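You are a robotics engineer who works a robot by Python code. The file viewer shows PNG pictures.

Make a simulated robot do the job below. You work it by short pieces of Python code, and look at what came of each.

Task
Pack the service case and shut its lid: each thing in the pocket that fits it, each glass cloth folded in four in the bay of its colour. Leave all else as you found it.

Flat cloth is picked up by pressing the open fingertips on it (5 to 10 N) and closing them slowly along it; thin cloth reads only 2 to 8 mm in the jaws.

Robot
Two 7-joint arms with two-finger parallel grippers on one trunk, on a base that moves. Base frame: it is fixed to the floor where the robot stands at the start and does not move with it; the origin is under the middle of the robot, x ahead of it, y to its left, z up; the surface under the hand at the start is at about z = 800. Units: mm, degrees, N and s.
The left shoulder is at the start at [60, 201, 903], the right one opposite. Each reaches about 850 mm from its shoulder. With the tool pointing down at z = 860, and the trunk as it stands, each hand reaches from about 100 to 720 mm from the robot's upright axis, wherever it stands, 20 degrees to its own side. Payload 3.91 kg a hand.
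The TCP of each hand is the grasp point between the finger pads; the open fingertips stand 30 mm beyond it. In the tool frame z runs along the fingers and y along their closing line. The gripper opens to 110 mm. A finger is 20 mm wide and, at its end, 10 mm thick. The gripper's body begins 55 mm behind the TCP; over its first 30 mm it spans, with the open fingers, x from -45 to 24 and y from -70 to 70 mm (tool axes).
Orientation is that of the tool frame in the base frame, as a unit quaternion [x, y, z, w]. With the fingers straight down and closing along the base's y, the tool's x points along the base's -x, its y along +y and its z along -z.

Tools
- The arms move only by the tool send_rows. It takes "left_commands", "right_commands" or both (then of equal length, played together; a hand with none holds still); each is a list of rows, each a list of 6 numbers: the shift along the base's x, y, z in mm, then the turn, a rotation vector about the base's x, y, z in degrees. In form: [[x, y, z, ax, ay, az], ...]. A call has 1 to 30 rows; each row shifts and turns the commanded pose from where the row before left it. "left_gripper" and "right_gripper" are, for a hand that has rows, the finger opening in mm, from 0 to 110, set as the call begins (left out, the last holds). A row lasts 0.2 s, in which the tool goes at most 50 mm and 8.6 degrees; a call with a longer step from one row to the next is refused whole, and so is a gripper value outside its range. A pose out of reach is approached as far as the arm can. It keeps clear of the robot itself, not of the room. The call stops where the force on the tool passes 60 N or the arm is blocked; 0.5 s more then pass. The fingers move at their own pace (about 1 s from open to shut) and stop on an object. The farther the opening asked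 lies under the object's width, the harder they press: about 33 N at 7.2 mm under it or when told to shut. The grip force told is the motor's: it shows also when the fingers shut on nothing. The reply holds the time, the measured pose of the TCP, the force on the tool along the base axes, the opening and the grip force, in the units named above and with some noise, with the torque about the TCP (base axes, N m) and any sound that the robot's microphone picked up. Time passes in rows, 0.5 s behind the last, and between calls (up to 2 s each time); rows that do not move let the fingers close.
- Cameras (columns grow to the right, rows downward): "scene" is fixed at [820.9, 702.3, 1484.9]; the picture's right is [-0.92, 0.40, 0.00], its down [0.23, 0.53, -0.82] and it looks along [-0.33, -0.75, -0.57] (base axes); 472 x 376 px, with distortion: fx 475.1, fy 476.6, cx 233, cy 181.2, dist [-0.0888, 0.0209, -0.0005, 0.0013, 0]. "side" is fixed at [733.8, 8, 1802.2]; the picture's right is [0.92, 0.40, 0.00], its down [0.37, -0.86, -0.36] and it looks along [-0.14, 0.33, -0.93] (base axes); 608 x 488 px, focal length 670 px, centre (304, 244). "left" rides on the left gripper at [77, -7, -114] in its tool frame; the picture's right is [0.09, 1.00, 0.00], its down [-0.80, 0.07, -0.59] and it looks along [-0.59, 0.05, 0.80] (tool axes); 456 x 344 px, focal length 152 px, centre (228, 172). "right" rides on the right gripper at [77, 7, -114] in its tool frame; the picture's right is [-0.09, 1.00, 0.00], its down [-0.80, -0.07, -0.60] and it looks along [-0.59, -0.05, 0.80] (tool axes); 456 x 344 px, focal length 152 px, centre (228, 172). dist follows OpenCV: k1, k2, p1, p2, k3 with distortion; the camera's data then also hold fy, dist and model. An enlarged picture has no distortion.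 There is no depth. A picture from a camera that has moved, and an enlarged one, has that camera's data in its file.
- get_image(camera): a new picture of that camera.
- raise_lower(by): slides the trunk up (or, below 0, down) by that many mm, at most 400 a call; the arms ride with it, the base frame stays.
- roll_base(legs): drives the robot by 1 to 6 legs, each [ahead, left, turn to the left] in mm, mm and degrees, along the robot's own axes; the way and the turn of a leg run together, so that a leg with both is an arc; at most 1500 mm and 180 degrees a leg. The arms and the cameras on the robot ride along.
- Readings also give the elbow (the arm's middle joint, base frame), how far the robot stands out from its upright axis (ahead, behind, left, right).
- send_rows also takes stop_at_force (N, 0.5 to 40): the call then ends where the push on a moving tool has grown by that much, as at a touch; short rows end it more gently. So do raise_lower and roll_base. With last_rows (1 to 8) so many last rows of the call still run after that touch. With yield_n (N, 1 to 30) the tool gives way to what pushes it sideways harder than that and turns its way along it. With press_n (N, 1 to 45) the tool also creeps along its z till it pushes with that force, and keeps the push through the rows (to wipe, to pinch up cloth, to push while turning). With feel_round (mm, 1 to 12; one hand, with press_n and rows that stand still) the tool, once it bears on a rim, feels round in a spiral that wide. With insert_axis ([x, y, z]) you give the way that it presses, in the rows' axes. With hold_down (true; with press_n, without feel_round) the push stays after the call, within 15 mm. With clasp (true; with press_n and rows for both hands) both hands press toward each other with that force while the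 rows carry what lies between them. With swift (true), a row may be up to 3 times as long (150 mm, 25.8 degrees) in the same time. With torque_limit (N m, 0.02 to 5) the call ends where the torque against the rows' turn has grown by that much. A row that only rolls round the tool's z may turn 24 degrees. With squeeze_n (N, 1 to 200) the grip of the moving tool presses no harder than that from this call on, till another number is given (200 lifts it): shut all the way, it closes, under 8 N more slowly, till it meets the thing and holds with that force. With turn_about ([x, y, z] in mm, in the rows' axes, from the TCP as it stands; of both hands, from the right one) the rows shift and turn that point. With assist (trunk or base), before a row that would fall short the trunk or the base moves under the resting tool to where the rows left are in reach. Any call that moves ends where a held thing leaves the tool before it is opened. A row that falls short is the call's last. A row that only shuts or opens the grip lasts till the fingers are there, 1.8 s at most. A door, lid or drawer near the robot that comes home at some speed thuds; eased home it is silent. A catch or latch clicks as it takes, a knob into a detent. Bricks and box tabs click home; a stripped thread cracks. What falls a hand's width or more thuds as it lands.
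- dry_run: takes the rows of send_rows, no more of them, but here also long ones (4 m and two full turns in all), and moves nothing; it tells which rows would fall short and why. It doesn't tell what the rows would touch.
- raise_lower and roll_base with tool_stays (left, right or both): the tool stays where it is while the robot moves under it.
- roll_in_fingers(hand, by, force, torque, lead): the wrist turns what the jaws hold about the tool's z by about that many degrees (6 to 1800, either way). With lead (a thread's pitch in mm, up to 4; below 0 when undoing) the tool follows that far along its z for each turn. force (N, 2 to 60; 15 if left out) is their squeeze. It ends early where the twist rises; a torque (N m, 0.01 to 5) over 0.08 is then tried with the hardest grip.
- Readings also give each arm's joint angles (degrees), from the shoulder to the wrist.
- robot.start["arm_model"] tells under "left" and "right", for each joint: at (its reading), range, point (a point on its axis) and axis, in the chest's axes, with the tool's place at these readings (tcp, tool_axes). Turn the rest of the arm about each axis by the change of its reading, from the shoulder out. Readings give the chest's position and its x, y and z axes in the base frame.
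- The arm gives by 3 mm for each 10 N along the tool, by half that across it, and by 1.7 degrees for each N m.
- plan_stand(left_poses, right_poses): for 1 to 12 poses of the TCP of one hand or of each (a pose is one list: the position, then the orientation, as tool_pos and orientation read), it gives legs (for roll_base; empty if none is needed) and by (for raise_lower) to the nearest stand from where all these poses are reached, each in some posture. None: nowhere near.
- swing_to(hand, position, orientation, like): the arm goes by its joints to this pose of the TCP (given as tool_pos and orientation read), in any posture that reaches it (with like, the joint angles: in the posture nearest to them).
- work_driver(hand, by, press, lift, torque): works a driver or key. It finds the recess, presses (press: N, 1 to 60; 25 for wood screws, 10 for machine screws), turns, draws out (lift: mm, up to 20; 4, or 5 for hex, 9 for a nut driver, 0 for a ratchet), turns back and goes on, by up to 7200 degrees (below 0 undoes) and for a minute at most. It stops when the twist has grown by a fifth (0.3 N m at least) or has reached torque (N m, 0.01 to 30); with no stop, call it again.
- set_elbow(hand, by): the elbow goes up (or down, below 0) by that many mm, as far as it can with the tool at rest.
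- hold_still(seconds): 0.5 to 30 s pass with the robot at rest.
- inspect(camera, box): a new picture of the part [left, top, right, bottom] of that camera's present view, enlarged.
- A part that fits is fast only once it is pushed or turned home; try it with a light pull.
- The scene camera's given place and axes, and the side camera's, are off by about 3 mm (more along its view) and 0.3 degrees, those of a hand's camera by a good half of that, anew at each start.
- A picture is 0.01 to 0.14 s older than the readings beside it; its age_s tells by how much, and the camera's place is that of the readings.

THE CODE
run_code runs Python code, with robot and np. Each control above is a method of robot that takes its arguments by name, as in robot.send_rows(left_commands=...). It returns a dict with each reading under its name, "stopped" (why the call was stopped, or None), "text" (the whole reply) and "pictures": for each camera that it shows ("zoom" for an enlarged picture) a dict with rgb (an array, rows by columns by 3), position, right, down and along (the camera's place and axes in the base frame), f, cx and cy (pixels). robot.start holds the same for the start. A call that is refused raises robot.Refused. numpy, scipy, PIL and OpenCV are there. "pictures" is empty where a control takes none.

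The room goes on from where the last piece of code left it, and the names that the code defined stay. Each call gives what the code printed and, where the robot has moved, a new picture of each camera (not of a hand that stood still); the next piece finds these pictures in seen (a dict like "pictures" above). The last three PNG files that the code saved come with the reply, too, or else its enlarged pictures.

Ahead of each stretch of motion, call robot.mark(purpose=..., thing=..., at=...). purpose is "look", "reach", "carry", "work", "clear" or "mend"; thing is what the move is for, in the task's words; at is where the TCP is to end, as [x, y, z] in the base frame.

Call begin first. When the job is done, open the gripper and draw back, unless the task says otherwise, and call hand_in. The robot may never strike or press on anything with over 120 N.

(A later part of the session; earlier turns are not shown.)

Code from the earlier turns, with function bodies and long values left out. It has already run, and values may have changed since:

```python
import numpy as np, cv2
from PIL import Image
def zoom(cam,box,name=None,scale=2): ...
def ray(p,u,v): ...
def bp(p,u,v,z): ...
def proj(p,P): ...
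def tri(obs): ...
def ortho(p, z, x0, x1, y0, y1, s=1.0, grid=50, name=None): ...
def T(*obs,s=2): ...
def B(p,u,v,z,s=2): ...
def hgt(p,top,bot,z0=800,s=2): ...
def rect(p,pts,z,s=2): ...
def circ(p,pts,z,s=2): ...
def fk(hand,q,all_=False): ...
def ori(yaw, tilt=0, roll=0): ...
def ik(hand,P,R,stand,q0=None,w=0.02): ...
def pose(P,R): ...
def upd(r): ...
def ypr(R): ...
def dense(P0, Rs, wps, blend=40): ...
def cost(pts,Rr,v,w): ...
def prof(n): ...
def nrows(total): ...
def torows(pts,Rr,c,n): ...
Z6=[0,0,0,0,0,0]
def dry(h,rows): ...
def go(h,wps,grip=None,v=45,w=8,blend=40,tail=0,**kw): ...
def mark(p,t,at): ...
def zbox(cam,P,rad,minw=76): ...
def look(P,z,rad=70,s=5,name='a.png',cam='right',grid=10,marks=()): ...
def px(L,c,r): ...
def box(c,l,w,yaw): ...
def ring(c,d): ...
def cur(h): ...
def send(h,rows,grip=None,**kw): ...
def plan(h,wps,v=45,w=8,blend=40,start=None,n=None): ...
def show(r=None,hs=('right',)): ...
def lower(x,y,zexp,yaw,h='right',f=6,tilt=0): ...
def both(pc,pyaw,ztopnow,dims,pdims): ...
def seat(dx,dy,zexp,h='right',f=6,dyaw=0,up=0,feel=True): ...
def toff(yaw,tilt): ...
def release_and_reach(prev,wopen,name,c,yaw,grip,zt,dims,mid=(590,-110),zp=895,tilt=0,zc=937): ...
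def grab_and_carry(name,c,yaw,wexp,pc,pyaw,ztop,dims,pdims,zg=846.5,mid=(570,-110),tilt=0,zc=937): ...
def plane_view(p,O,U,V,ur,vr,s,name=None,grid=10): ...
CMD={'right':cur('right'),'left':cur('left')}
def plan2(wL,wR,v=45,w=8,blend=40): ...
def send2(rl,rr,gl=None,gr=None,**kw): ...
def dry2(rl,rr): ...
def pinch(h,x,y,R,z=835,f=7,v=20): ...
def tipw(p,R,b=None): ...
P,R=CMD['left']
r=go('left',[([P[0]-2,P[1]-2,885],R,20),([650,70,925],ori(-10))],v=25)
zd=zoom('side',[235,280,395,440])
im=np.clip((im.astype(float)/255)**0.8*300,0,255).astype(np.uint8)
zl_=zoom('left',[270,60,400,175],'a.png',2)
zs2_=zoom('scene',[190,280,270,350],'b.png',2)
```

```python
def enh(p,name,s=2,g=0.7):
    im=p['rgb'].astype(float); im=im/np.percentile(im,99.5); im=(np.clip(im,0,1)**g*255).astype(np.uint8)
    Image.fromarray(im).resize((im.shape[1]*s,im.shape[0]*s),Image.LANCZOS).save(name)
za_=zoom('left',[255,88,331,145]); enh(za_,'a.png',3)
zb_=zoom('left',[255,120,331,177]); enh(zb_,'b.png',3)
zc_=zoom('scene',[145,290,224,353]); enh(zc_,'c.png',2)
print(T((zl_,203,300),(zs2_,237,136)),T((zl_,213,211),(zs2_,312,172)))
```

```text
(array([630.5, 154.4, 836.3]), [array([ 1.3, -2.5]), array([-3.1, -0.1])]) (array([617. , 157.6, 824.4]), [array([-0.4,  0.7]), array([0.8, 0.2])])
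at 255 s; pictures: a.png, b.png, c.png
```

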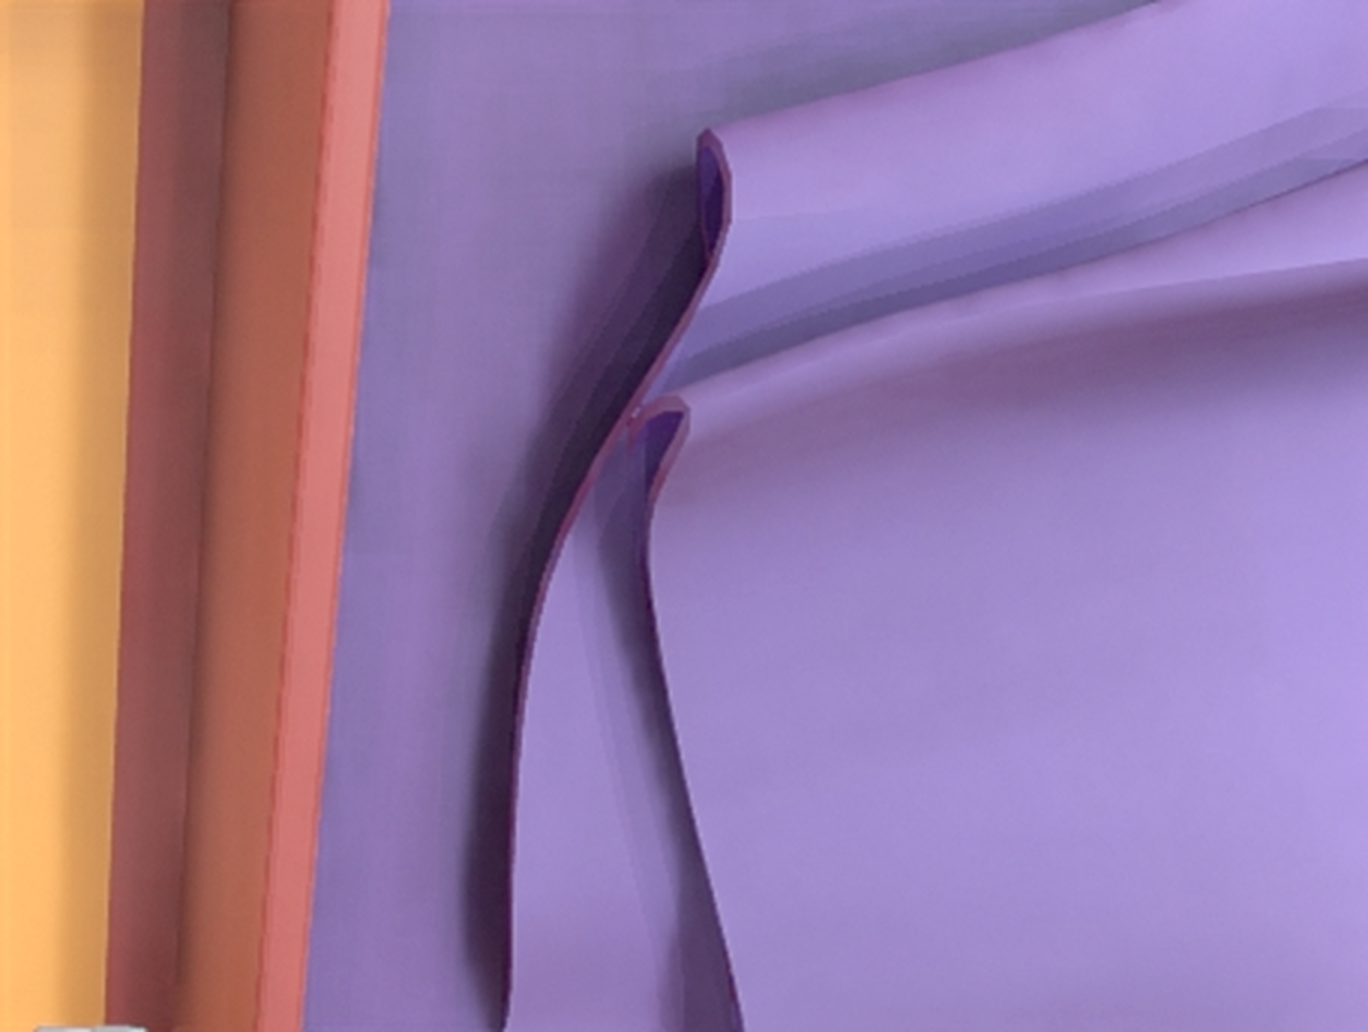

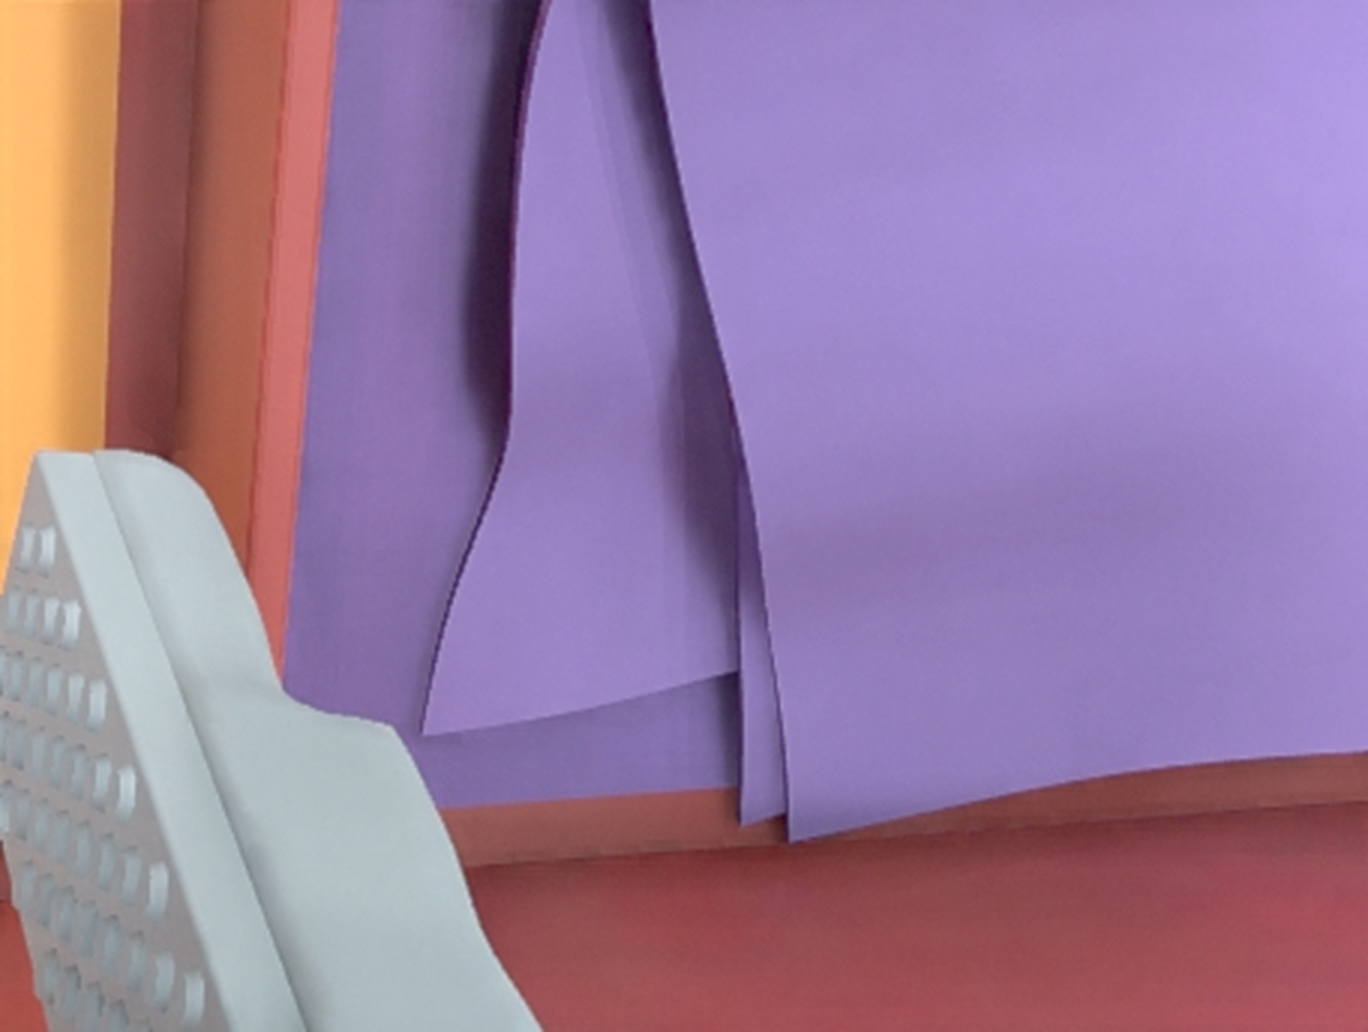

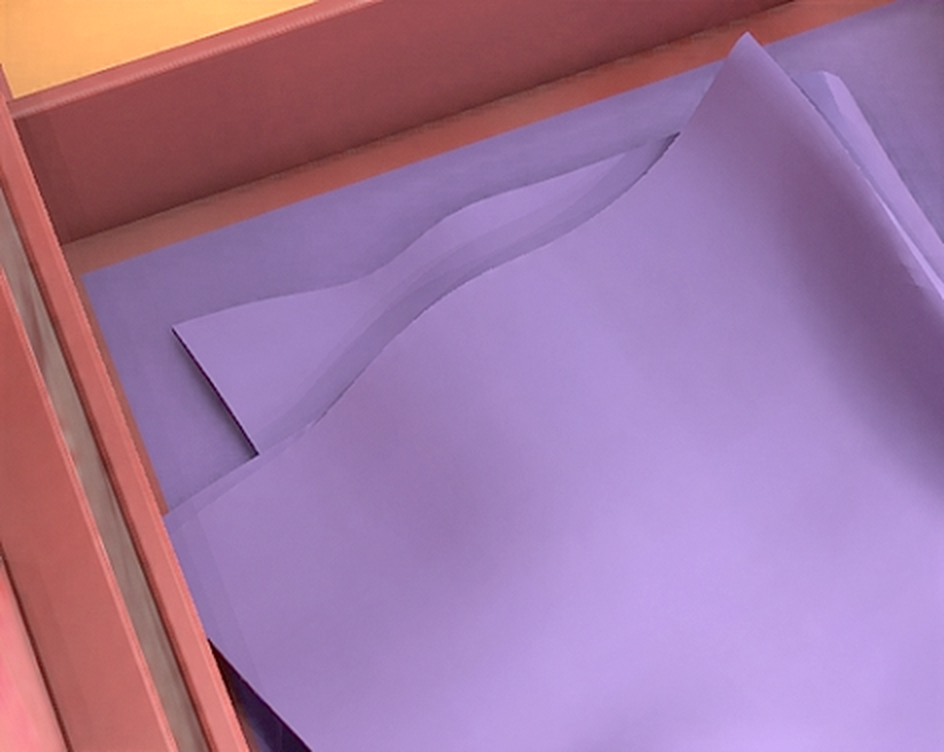

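```python
mark('mend','purple glass cloth',[619,211,840])
rows=plan('left',[([621,205,915],ori(80),30),([620,211,880],ori(90))],v=30)
d=robot.dry_run(left_commands=rows); print(d['text'][:200])
r=send('left',rows,46); show(r,('left',))
L=look([650,211],818,rad=90,s=4,cam='left',grid=20)
zc_=zoom('left',[130,70,300,200]); enh(zc_,'b.png',2)
```

```text
every row is in reach
left [619.  210.1 879.6] err [-1.  -0.9 -0.4] ypr [90.   0.2 -0. ] F [-0.7, -0.3, 0.0] w 46.4 gf 0.1 q [ -5  38 -49  97  16  44  45]
at 258 s; pictures: scene, left, side, a.png, b.png
```

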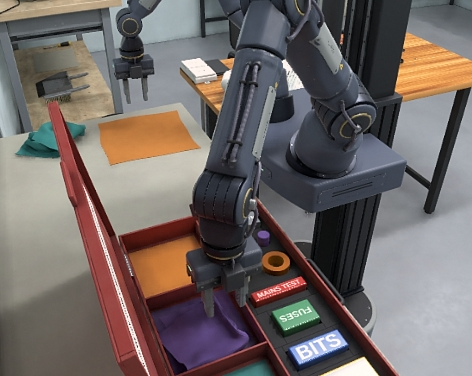

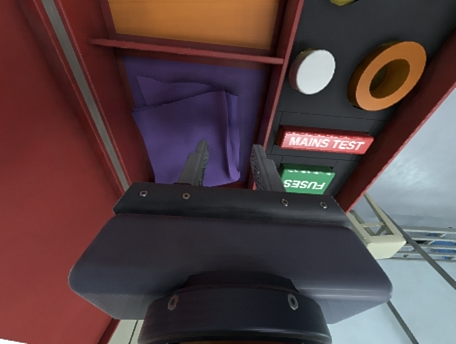

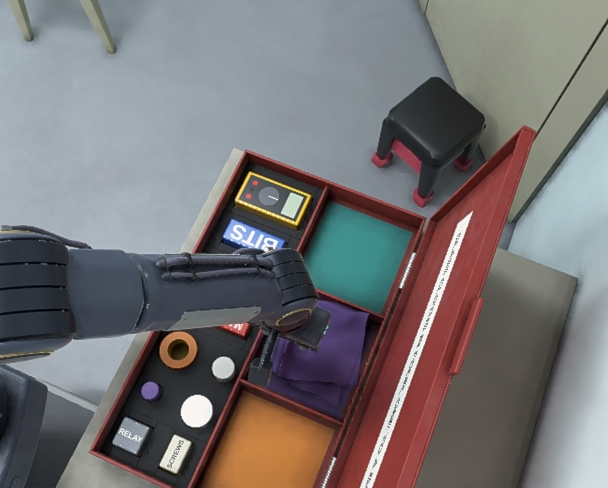

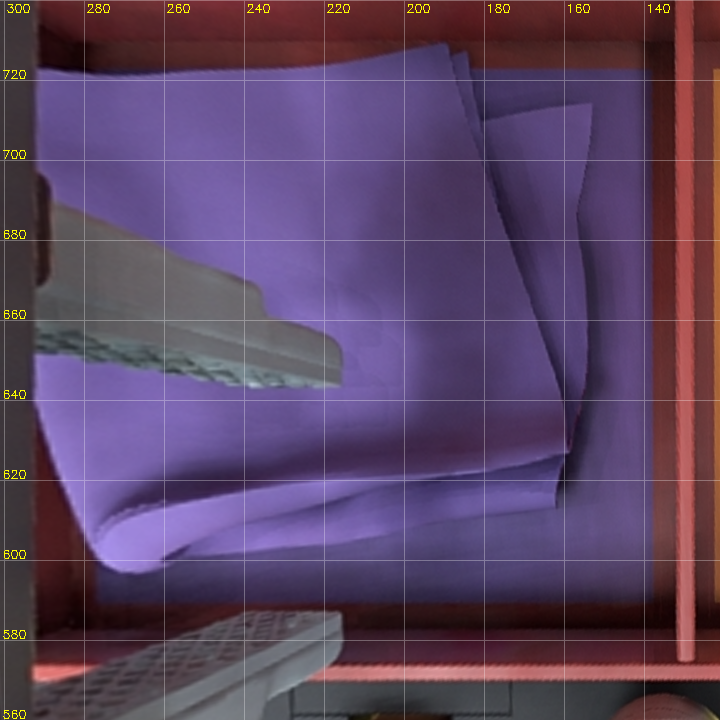

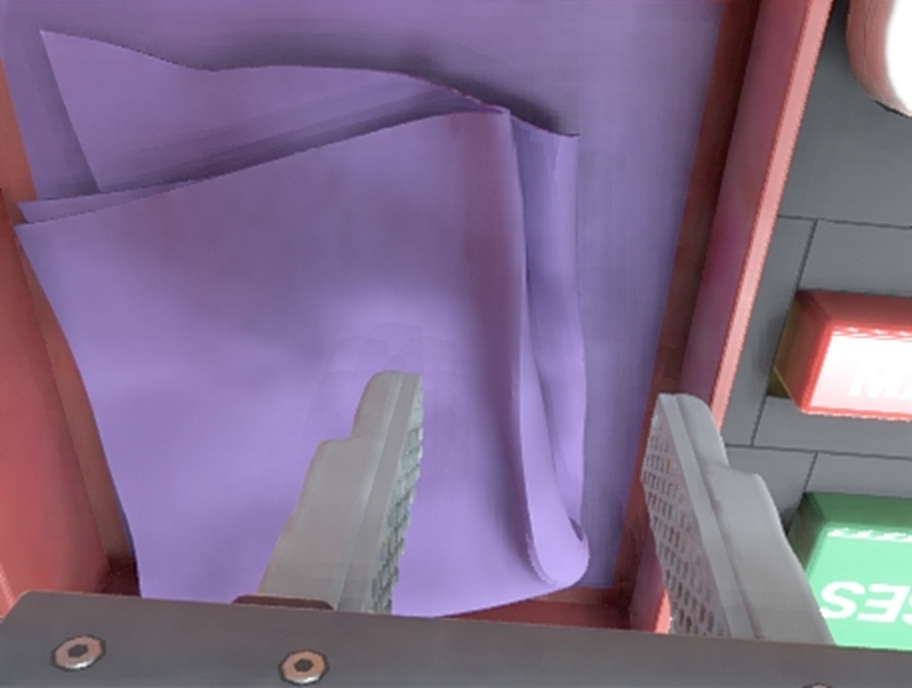

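```python
Rg=ori(98,0,-2)
r=go('left',[tipw([624,217,842],Rg,8),tipw([624,217,815],Rg)],grip=43,v=15)
r=send('left',[Z6]*3,press_n=5); show(r,('left',))
r=send('left',[Z6]*3,22,press_n=5); show(r,('left',))
zc_=zoom('left',[130,70,300,200]); enh(zc_,'a.png',2)
```

```text
left [621.6 215.6 842.7] err [-1.4 -1.2 -2.3] ypr [98.2 -0.1 -2.3] F [0.5, -0.3, -0.2] w 43.1 gf 0.2 q [  0  42 -46  97  22  38  48]
left [623.  216.  841.8] err [0. 0. 0.] ypr [98.1 -0.  -2.4] F [1.2, -1.0, 3.2] w 43.1 gf 0.0 q [  0  42 -46  97  23  38  48]
left [622.3 216.3 839.5] err [0. 0. 0.] ypr [98.2 -0.1 -2.3] F [-0.7, -1.2, 4.5] w 25.3 gf 0.0 q [  0  43 -46  97  23  38  48]
at 262 s; pictures: scene, left, side, a.png
```

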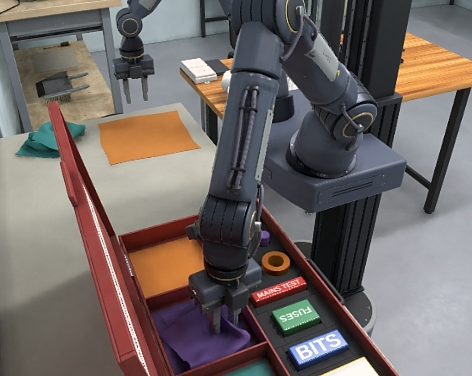

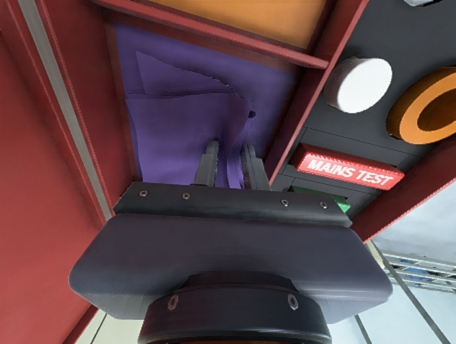

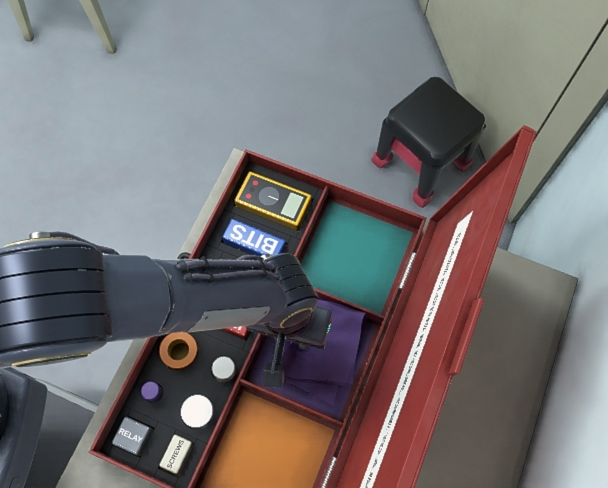

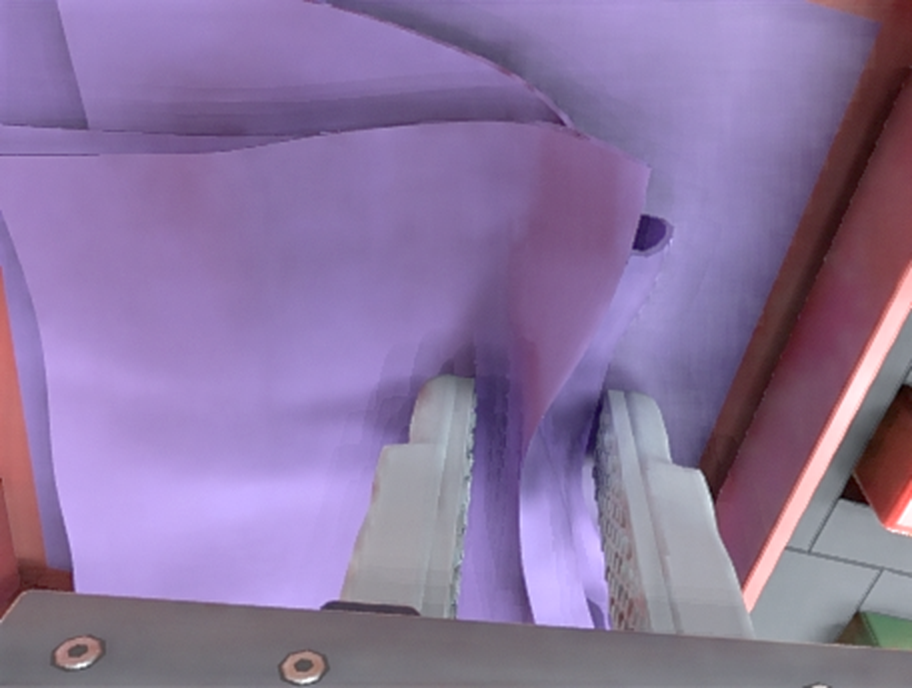

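```python
r=send('left',[Z6]*8,0,press_n=4); show(r,('left',))
zc_=zoom('left',[130,70,300,200]); enh(zc_,'a.png',1)
P,R=CMD['left']
r=go('left',[([P[0]+4,P[1],860],R,10),([645,214,895],ori(95))],v=15)
zc_=zoom('left',[130,70,300,200]); enh(zc_,'b.png',2)
zs_=zoom('scene',[130,260,270,376]); enh(zs_,'c.png',2,0.8)
```

```text
left [624.2 217.2 840.6] err [0. 0. 0.] ypr [97.9  0.1 -2.3] F [-0.5, -0.4, 2.4] w 3.5 gf 33.3 q [  0  42 -46  97  22  38  48]
left [644.5 212.5 895. ] err [-0.5 -1.5 -0. ] ypr [95.4 -0.2 -0.1] F [0.4, -0.4, 0.1] w 3.2 gf 32.5 q [ -5  40 -50  91  17  50  51]
at 266 s; pictures: scene, left, side, a.png, b.png, c.png
```

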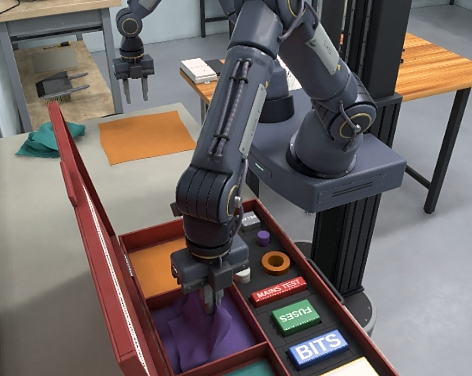

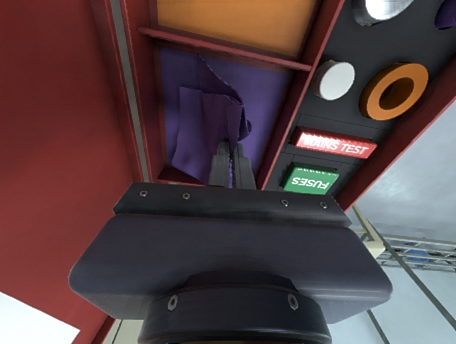

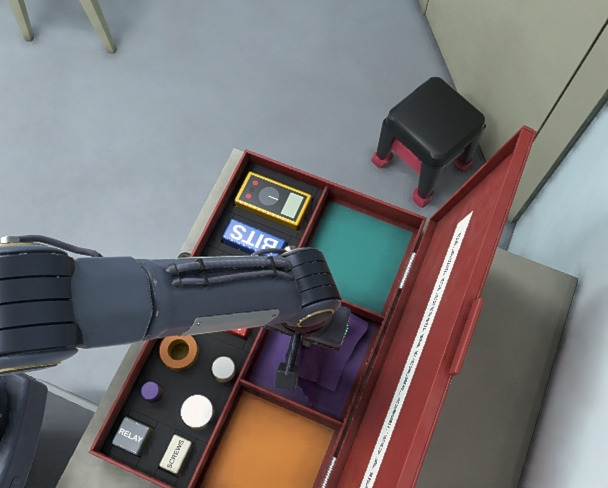

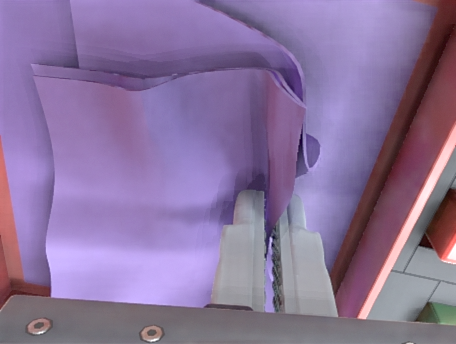

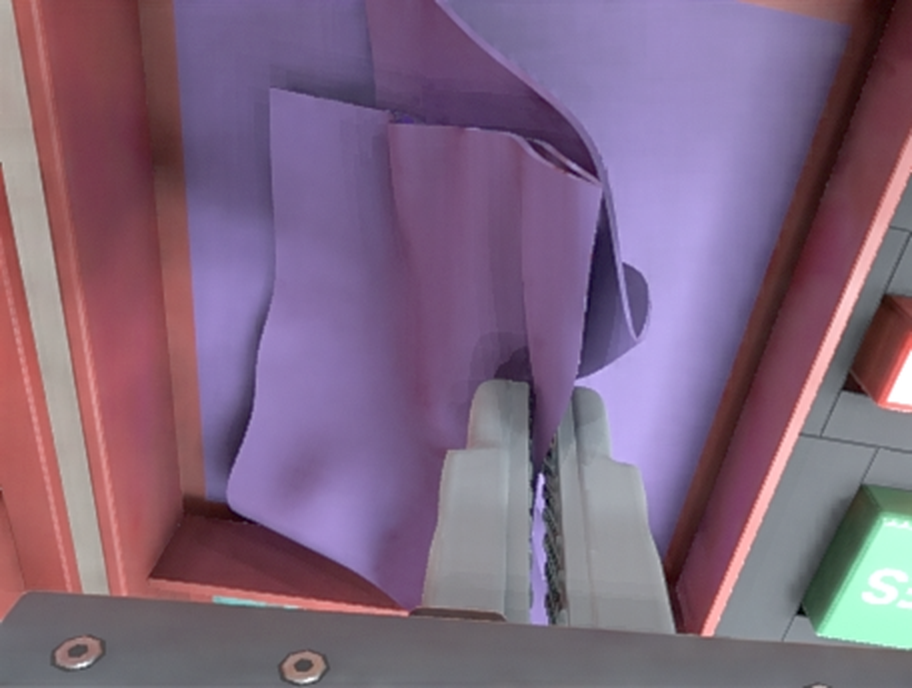

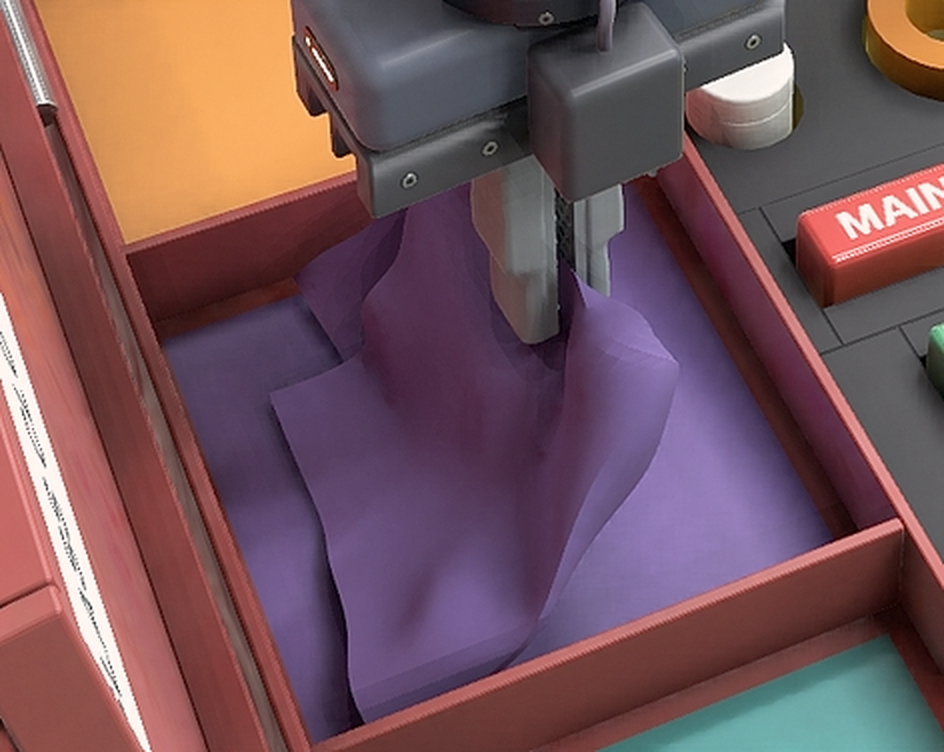

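```python
mark('mend','purple glass cloth',[658,75,990])
r=go('left',[([655,205,985],ori(85),50),([658,75,990],ori(0))],v=20,w=6)
zc_=zoom('left',[130,50,320,200]); enh(zc_,'a.png',2)
zs_=zoom('scene',[110,180,250,310]); enh(zs_,'b.png',2,0.7)
zd=zoom('side',[200,360,350,488],'c.png',1)
```

```text
left [657.8  74.8 988.7] err [-0.2 -0.2 -1.3] ypr [ 0.1 -0.4 -0.1] F [-1.0, -0.2, -1.2] w 3.2 gf 33.1 q [-18  25 -32  95  -8  59  -7]
at 271 s; pictures: scene, left, side, a.png, b.png, c.png
```

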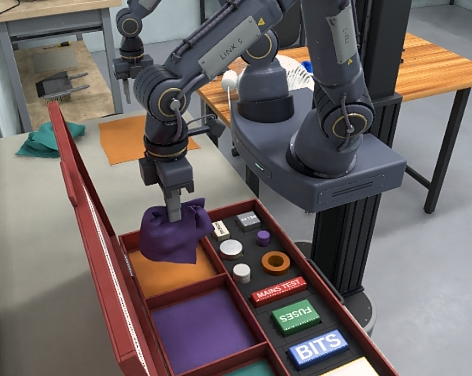

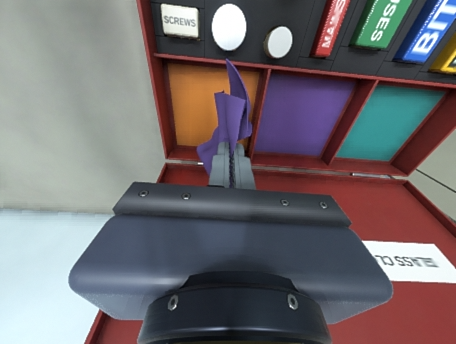

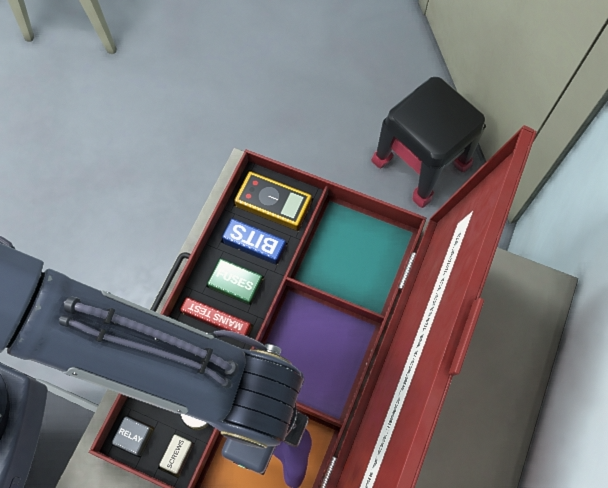

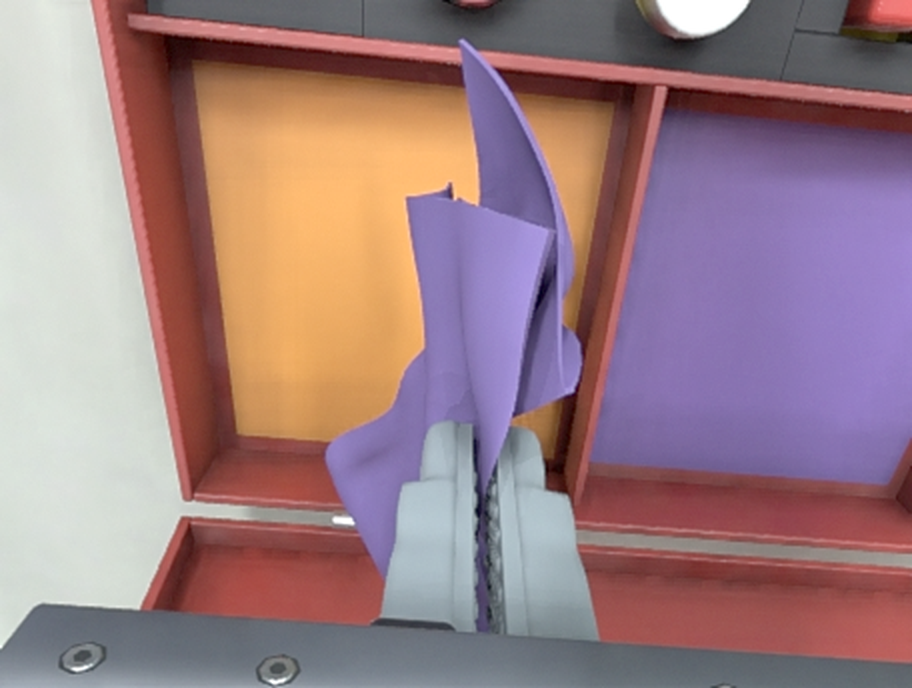

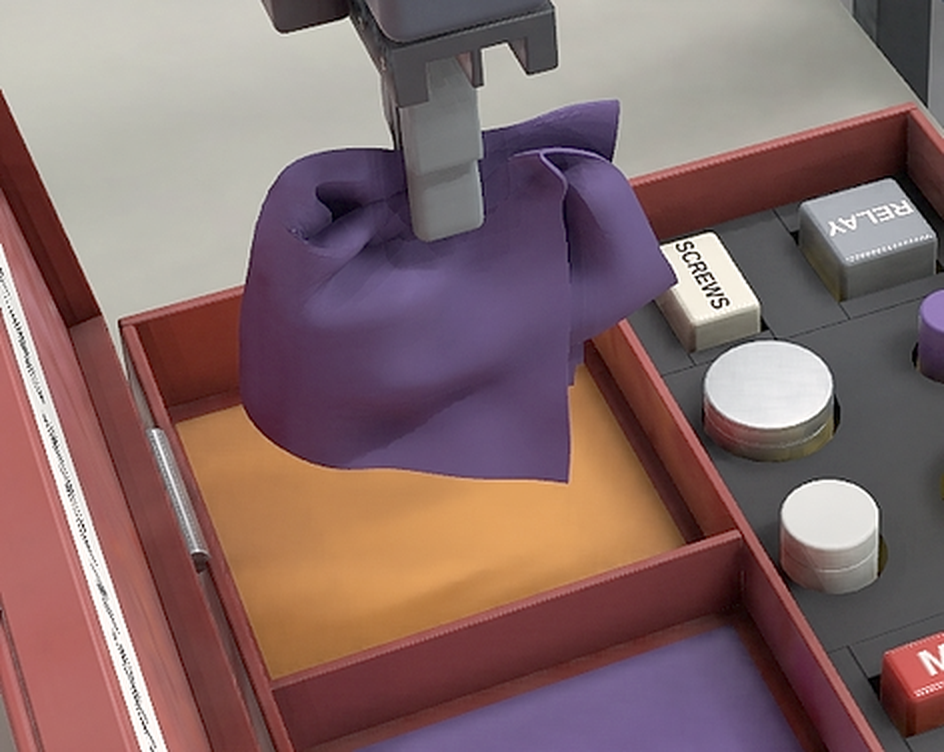

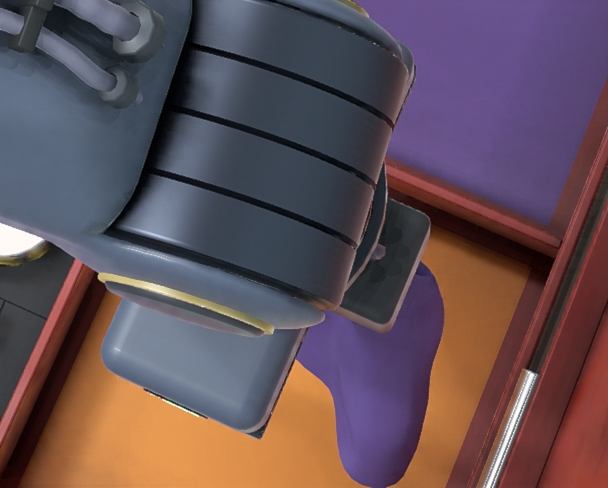

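```python
print('third',T((zc_,463,40),(zs_,677,283)))
print('top a',T((zc_,451,183),(zs_,572,386)),T((zc_,451,183),(zs_,584,362)))
print('top b',T((zc_,408,197),(zs_,572,386)),T((zc_,408,197),(zs_,584,362)))
print('top crease end',T((zc_,552,231),(zs_,619,101)))
print('low crease end',T((zc_,566,392),(zs_,545,152)))
for y in (75,90,105,120): print(y,[ (lambda o,d: np.round(o+d*(y-o[1])/d[1]))(*ray(zs_,569/2,482/2))])
z1=zoom('scene',[135,195,215,270]); enh(z1,'a.png',2,0.6)
```

```text
third (array([578.6,  66.1, 897.3]), [array([ 0.4, -0.9]), array([-0.6,  0.1])])
top a (array([614.7,  64.5, 863.6]), [array([-0.8,  1.7]), array([1.5, 0.2])]) (array([611.9,  65.2, 874.1]), [array([ 0.4, -0.8]), array([-0.8, -0. ])])
top b (array([616.3,  53.3, 855.7]), [array([ 3.2, -6.2]), array([-6. , -0.9])]) (array([613.4,  54.6, 866.9]), [array([ 4.4, -8.5]), array([-7.9, -1.2])])
top crease end (array([601.4,  82. , 990.1]), [array([ 0.3, -0.6]), array([-0.3,  0. ])])
low crease end (array([628.3,  89.5, 984.5]), [array([ 0.7, -1. ]), array([-0.7, -0.1])])
75 [array([622.,  75., 832.])]
90 [array([627.,  90., 848.])]
105 [array([632., 105., 863.])]
120 [array([636., 120., 879.])]
at 271 s; pictures: a.png
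```

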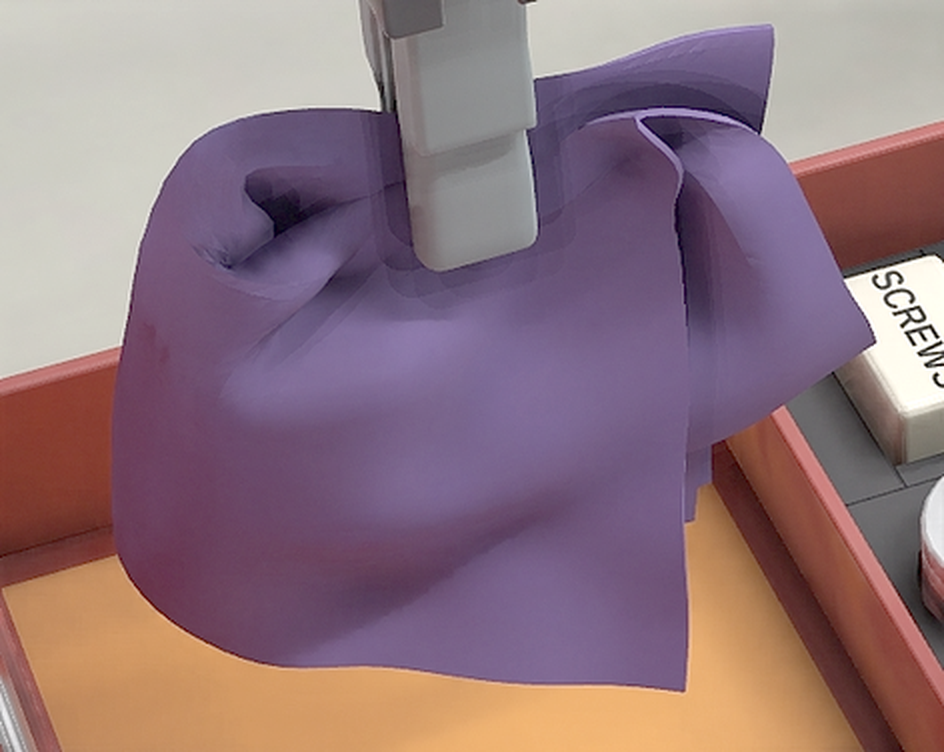

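```python
mark('mend','purple glass cloth',[535,-288,842])
rows=plan('left',[([655,-20,1010],ori(25),60),([650,-285,990],ori(90),40),([615,-288,925],ori(90),15),([535,-288,843],ori(90))],v=24,w=7)
print(len(rows)); d=robot.dry_run(left_commands=rows[:30]); print(d['text'][:300])
if 'every row' in d['text']:
    r=send('left',rows); show(r,('left',))
    r=send('left',[Z6],30)
    r=go('left',[([531,-290,885],ori(90),15),([535,-325,890],ori(90))],v=25)
    L=look([580,-290],812,rad=110,s=4,cam='left',grid=20)
    zs_=zoom('scene',[115,135,225,225]); enh(zs_,'b.png',2,0.8)
```

```text
25
every row is in reach
left [ 534.4 -289.7  843.6] err [-0.6 -1.7  0.6] ypr [89.8 -0.1  0. ] F [-1.0, 1.1, -0.3] w 3.2 gf 33.1 q [-68  61 -34 106  27  36 111]
left [ 537.2 -325.   889.4] err [ 2.2 -0.  -0.6] ypr [90.3  0.1  0. ] F [0.5, -0.3, 0.4] w 30.3 gf 0.0 q [-73  59 -37 100  25  46 118]
at 280 s; pictures: scene, left, side, a.png, b.png
```

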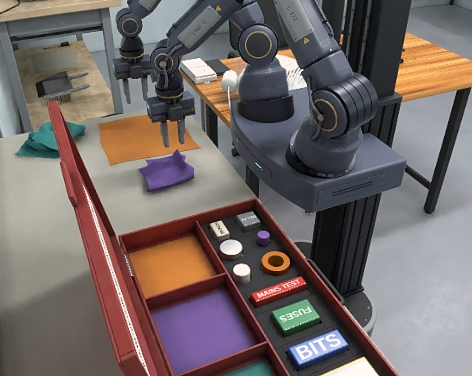

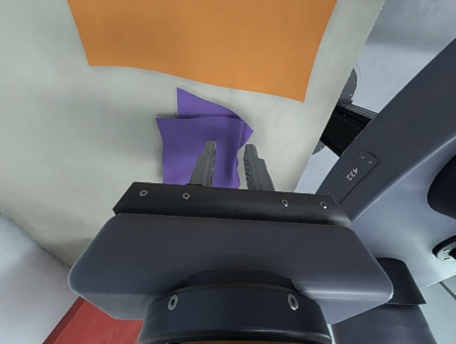

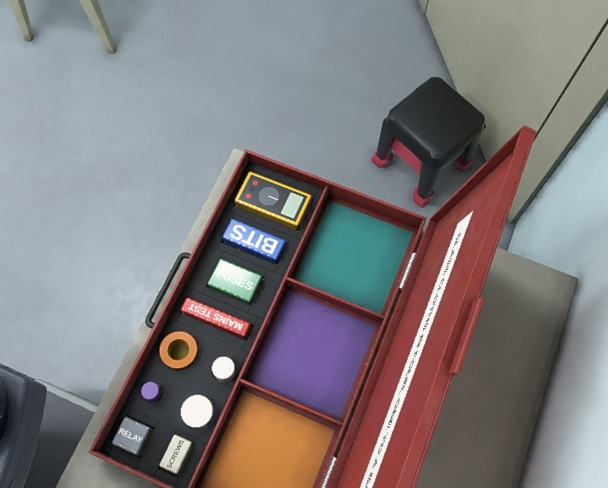

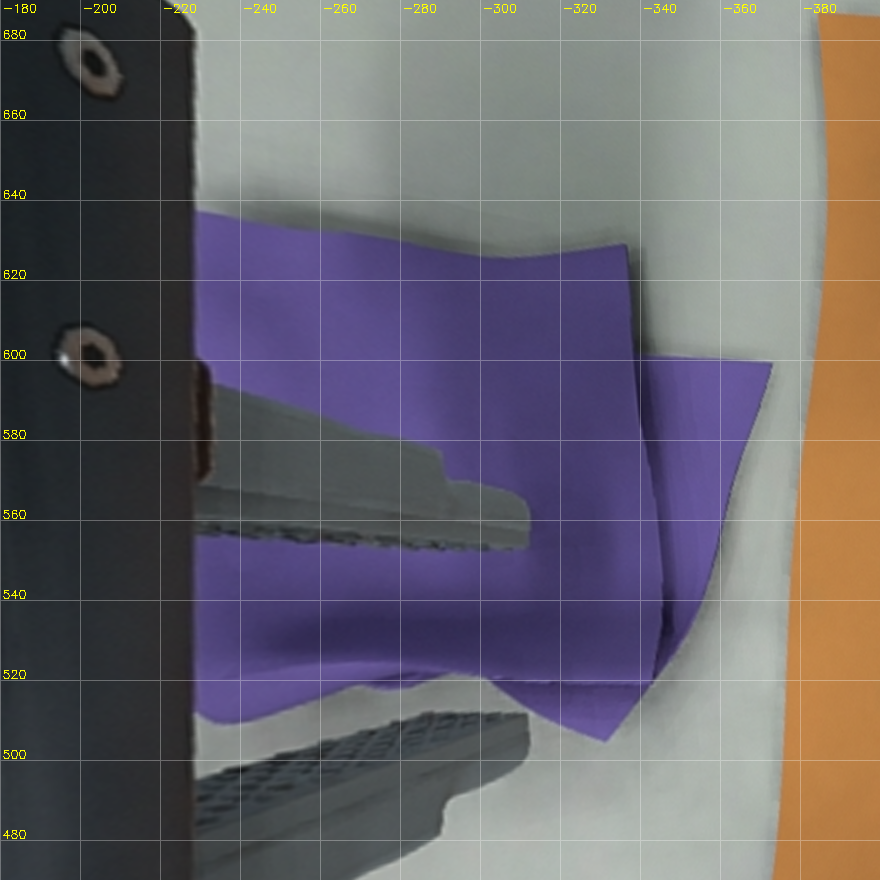

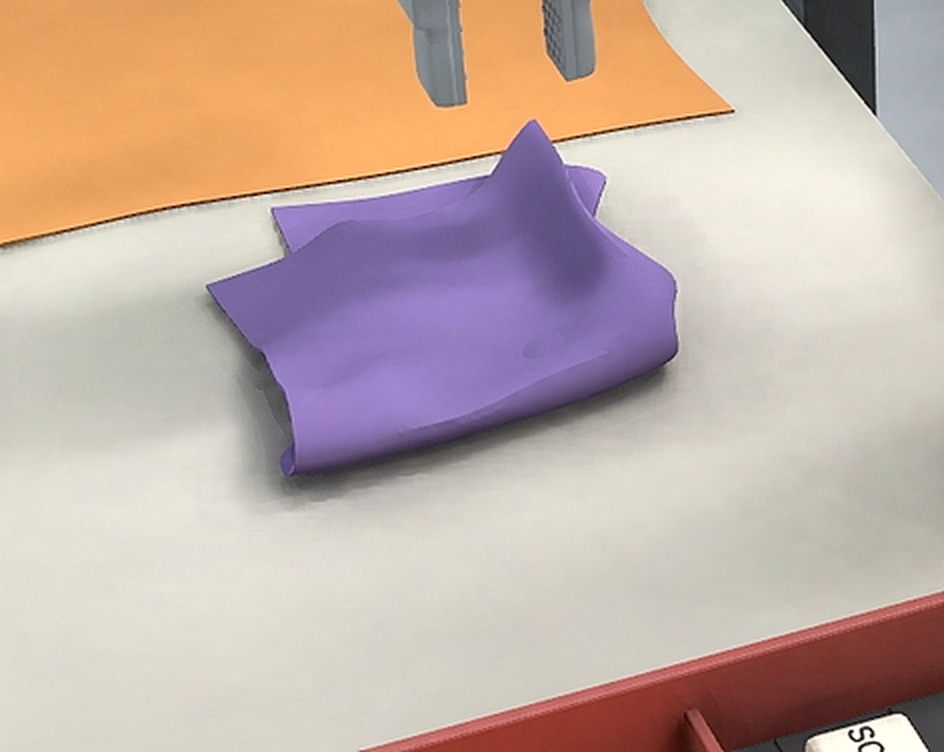

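```python
def oray(L,x,y):  # pixel (in the 2x convention of T) of a point read off a rectified picture
    uv=proj(L['p'],[x,y,L['z']]); return (L['p'],uv[0]*2,uv[1]*2)
print(T(oray(L,519,-343.5),(zs_,535,120)),T(oray(L,505,-332),(zs_,605,172)))
zc_=zoom('left',[190,85,290,160]); enh(zc_,'a.png',2)
```

```text
(array([ 521. , -348.7,  829.1]), [array([0.5, 0.1]), array([-0.4,  0.2])]) (array([ 504.6, -332.7,  814.4]), [array([1.4, 0.4]), array([-1.4,  0.6])])
at 280 s; pictures: a.png
```

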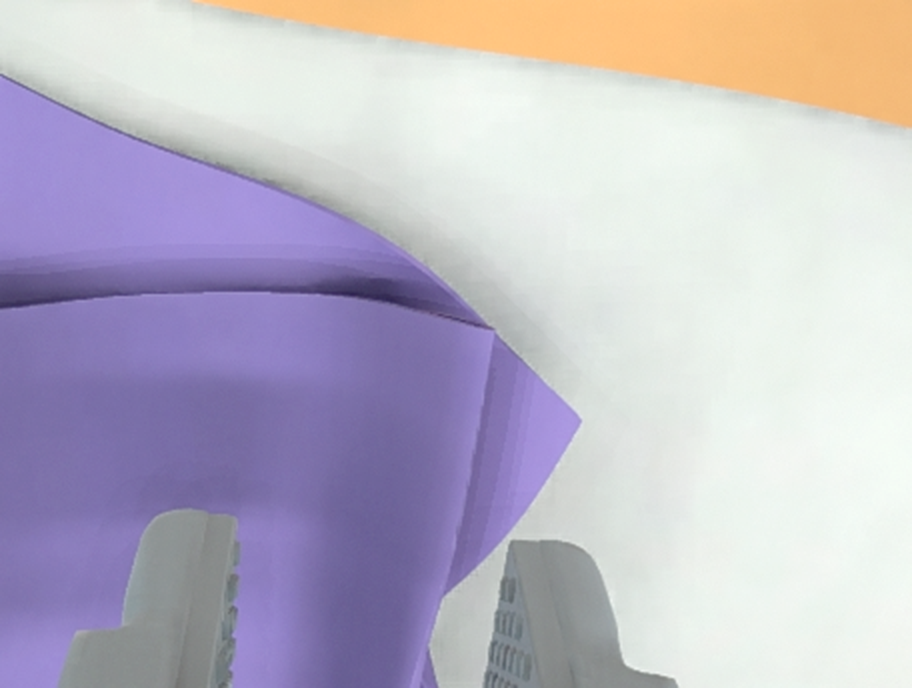

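```python
mark('mend','purple glass cloth',[527,-337,846])
r=go('left',[([527,-337,866],ori(90),8),([527,-337,847.5],ori(90))],v=15)
r=send('left',[Z6],0); show(r,('left',))
r=go('left',[tipw([530,-325,862],ori(90,-8),20),tipw([540,-280,898],ori(90,-22))],v=16)
zs_=zoom('scene',[105,110,245,235]); enh(zs_,'b.png',2,0.8)
zc_=zoom('left',[130,50,320,200]); enh(zc_,'a.png',1)
```

```text
left [ 524.8 -338.3  846.9] err [-2.2 -1.3 -0.6] ypr [90.3  0.   0.2] F [0.5, 0.4, 0.7] w 30.3 gf 0.0 q [-72  64 -33 100  28  41 118]
left [ 525.2 -337.9  847.3] err [-1.8 -0.9 -0.2] ypr [90.3  0.1  0.2] F [0.4, 0.3, 0.0] w 2.2 gf 33.3 q [-72  64 -33 100  28  41 118]
left [ 540.1 -270.6  924.6] err [ 0.1 -1.8 -1.2] ypr [ 90.2 -22.2   0.4] F [-0.5, -0.7, -0.5] w 2.2 gf 33.3 q [-53  38 -25 117  35  31  93]
at 285 s; pictures: scene, left, side, b.png, a.png
```

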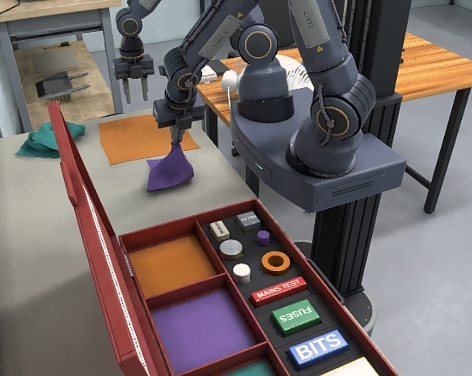

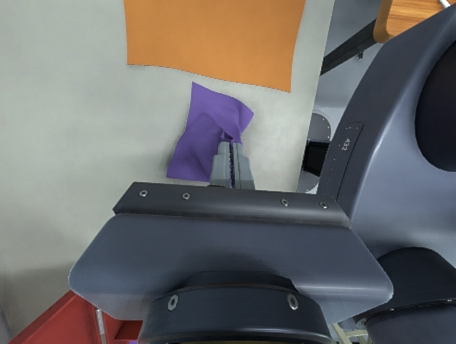

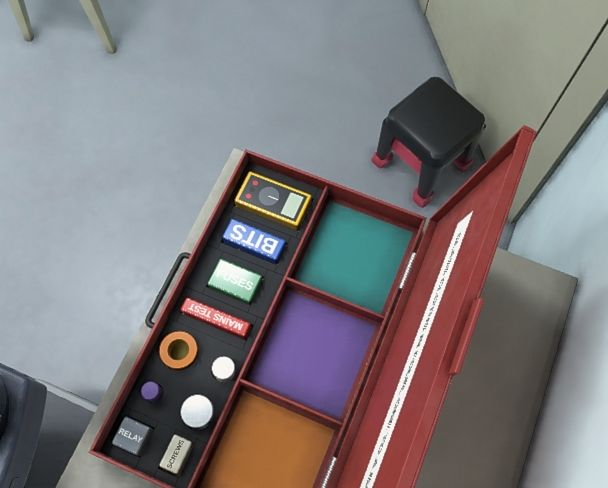

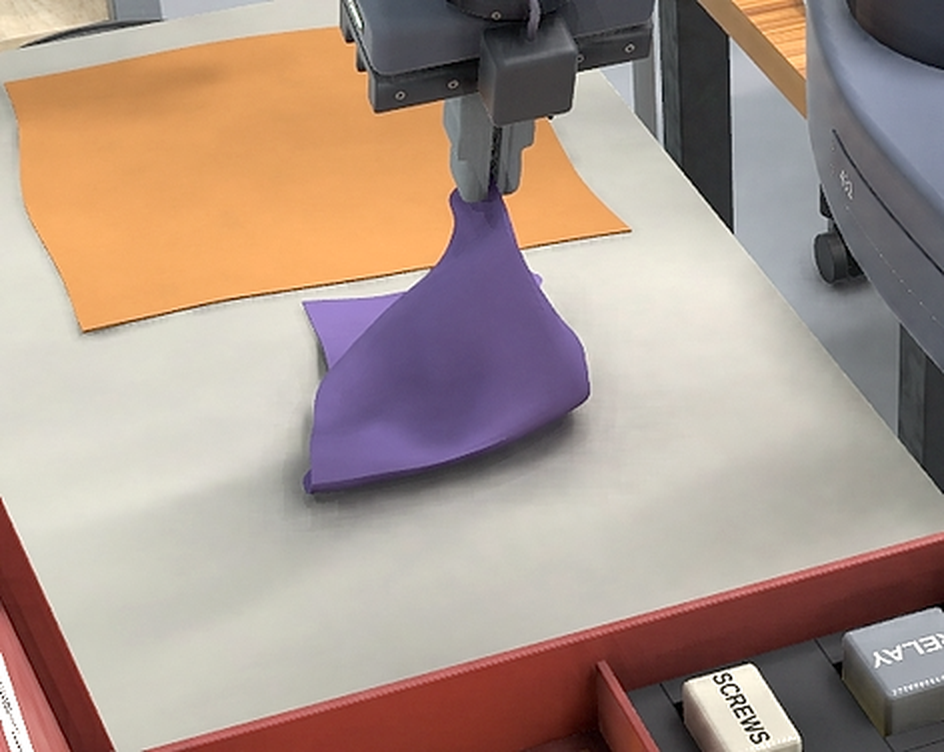

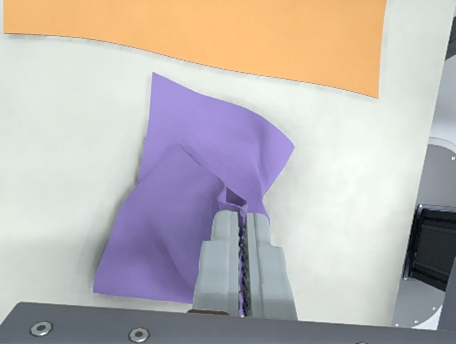

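```python
r=go('left',[tipw([528,-225,925],ori(90,-32),25),tipw([522,-150,905],ori(90,-35),25),tipw([522,-105,850],ori(90,-30))],v=16)
zs_=zoom('scene',[105,125,245,250]); enh(zs_,'b.png',2,0.8)
zc_=zoom('left',[110,30,320,200]); enh(zc_,'a.png',2)
```

```text
left [520.6 -90.8 875. ] err [-1.4 -0.8 -1. ] ypr [ 90.2 -30.3   0.2] F [0.9, -0.1, 0.0] w 2.2 gf 33.4 q [-13  29 -22 131  44  31  43]
at 288 s; pictures: scene, left, side, b.png, a.png
```

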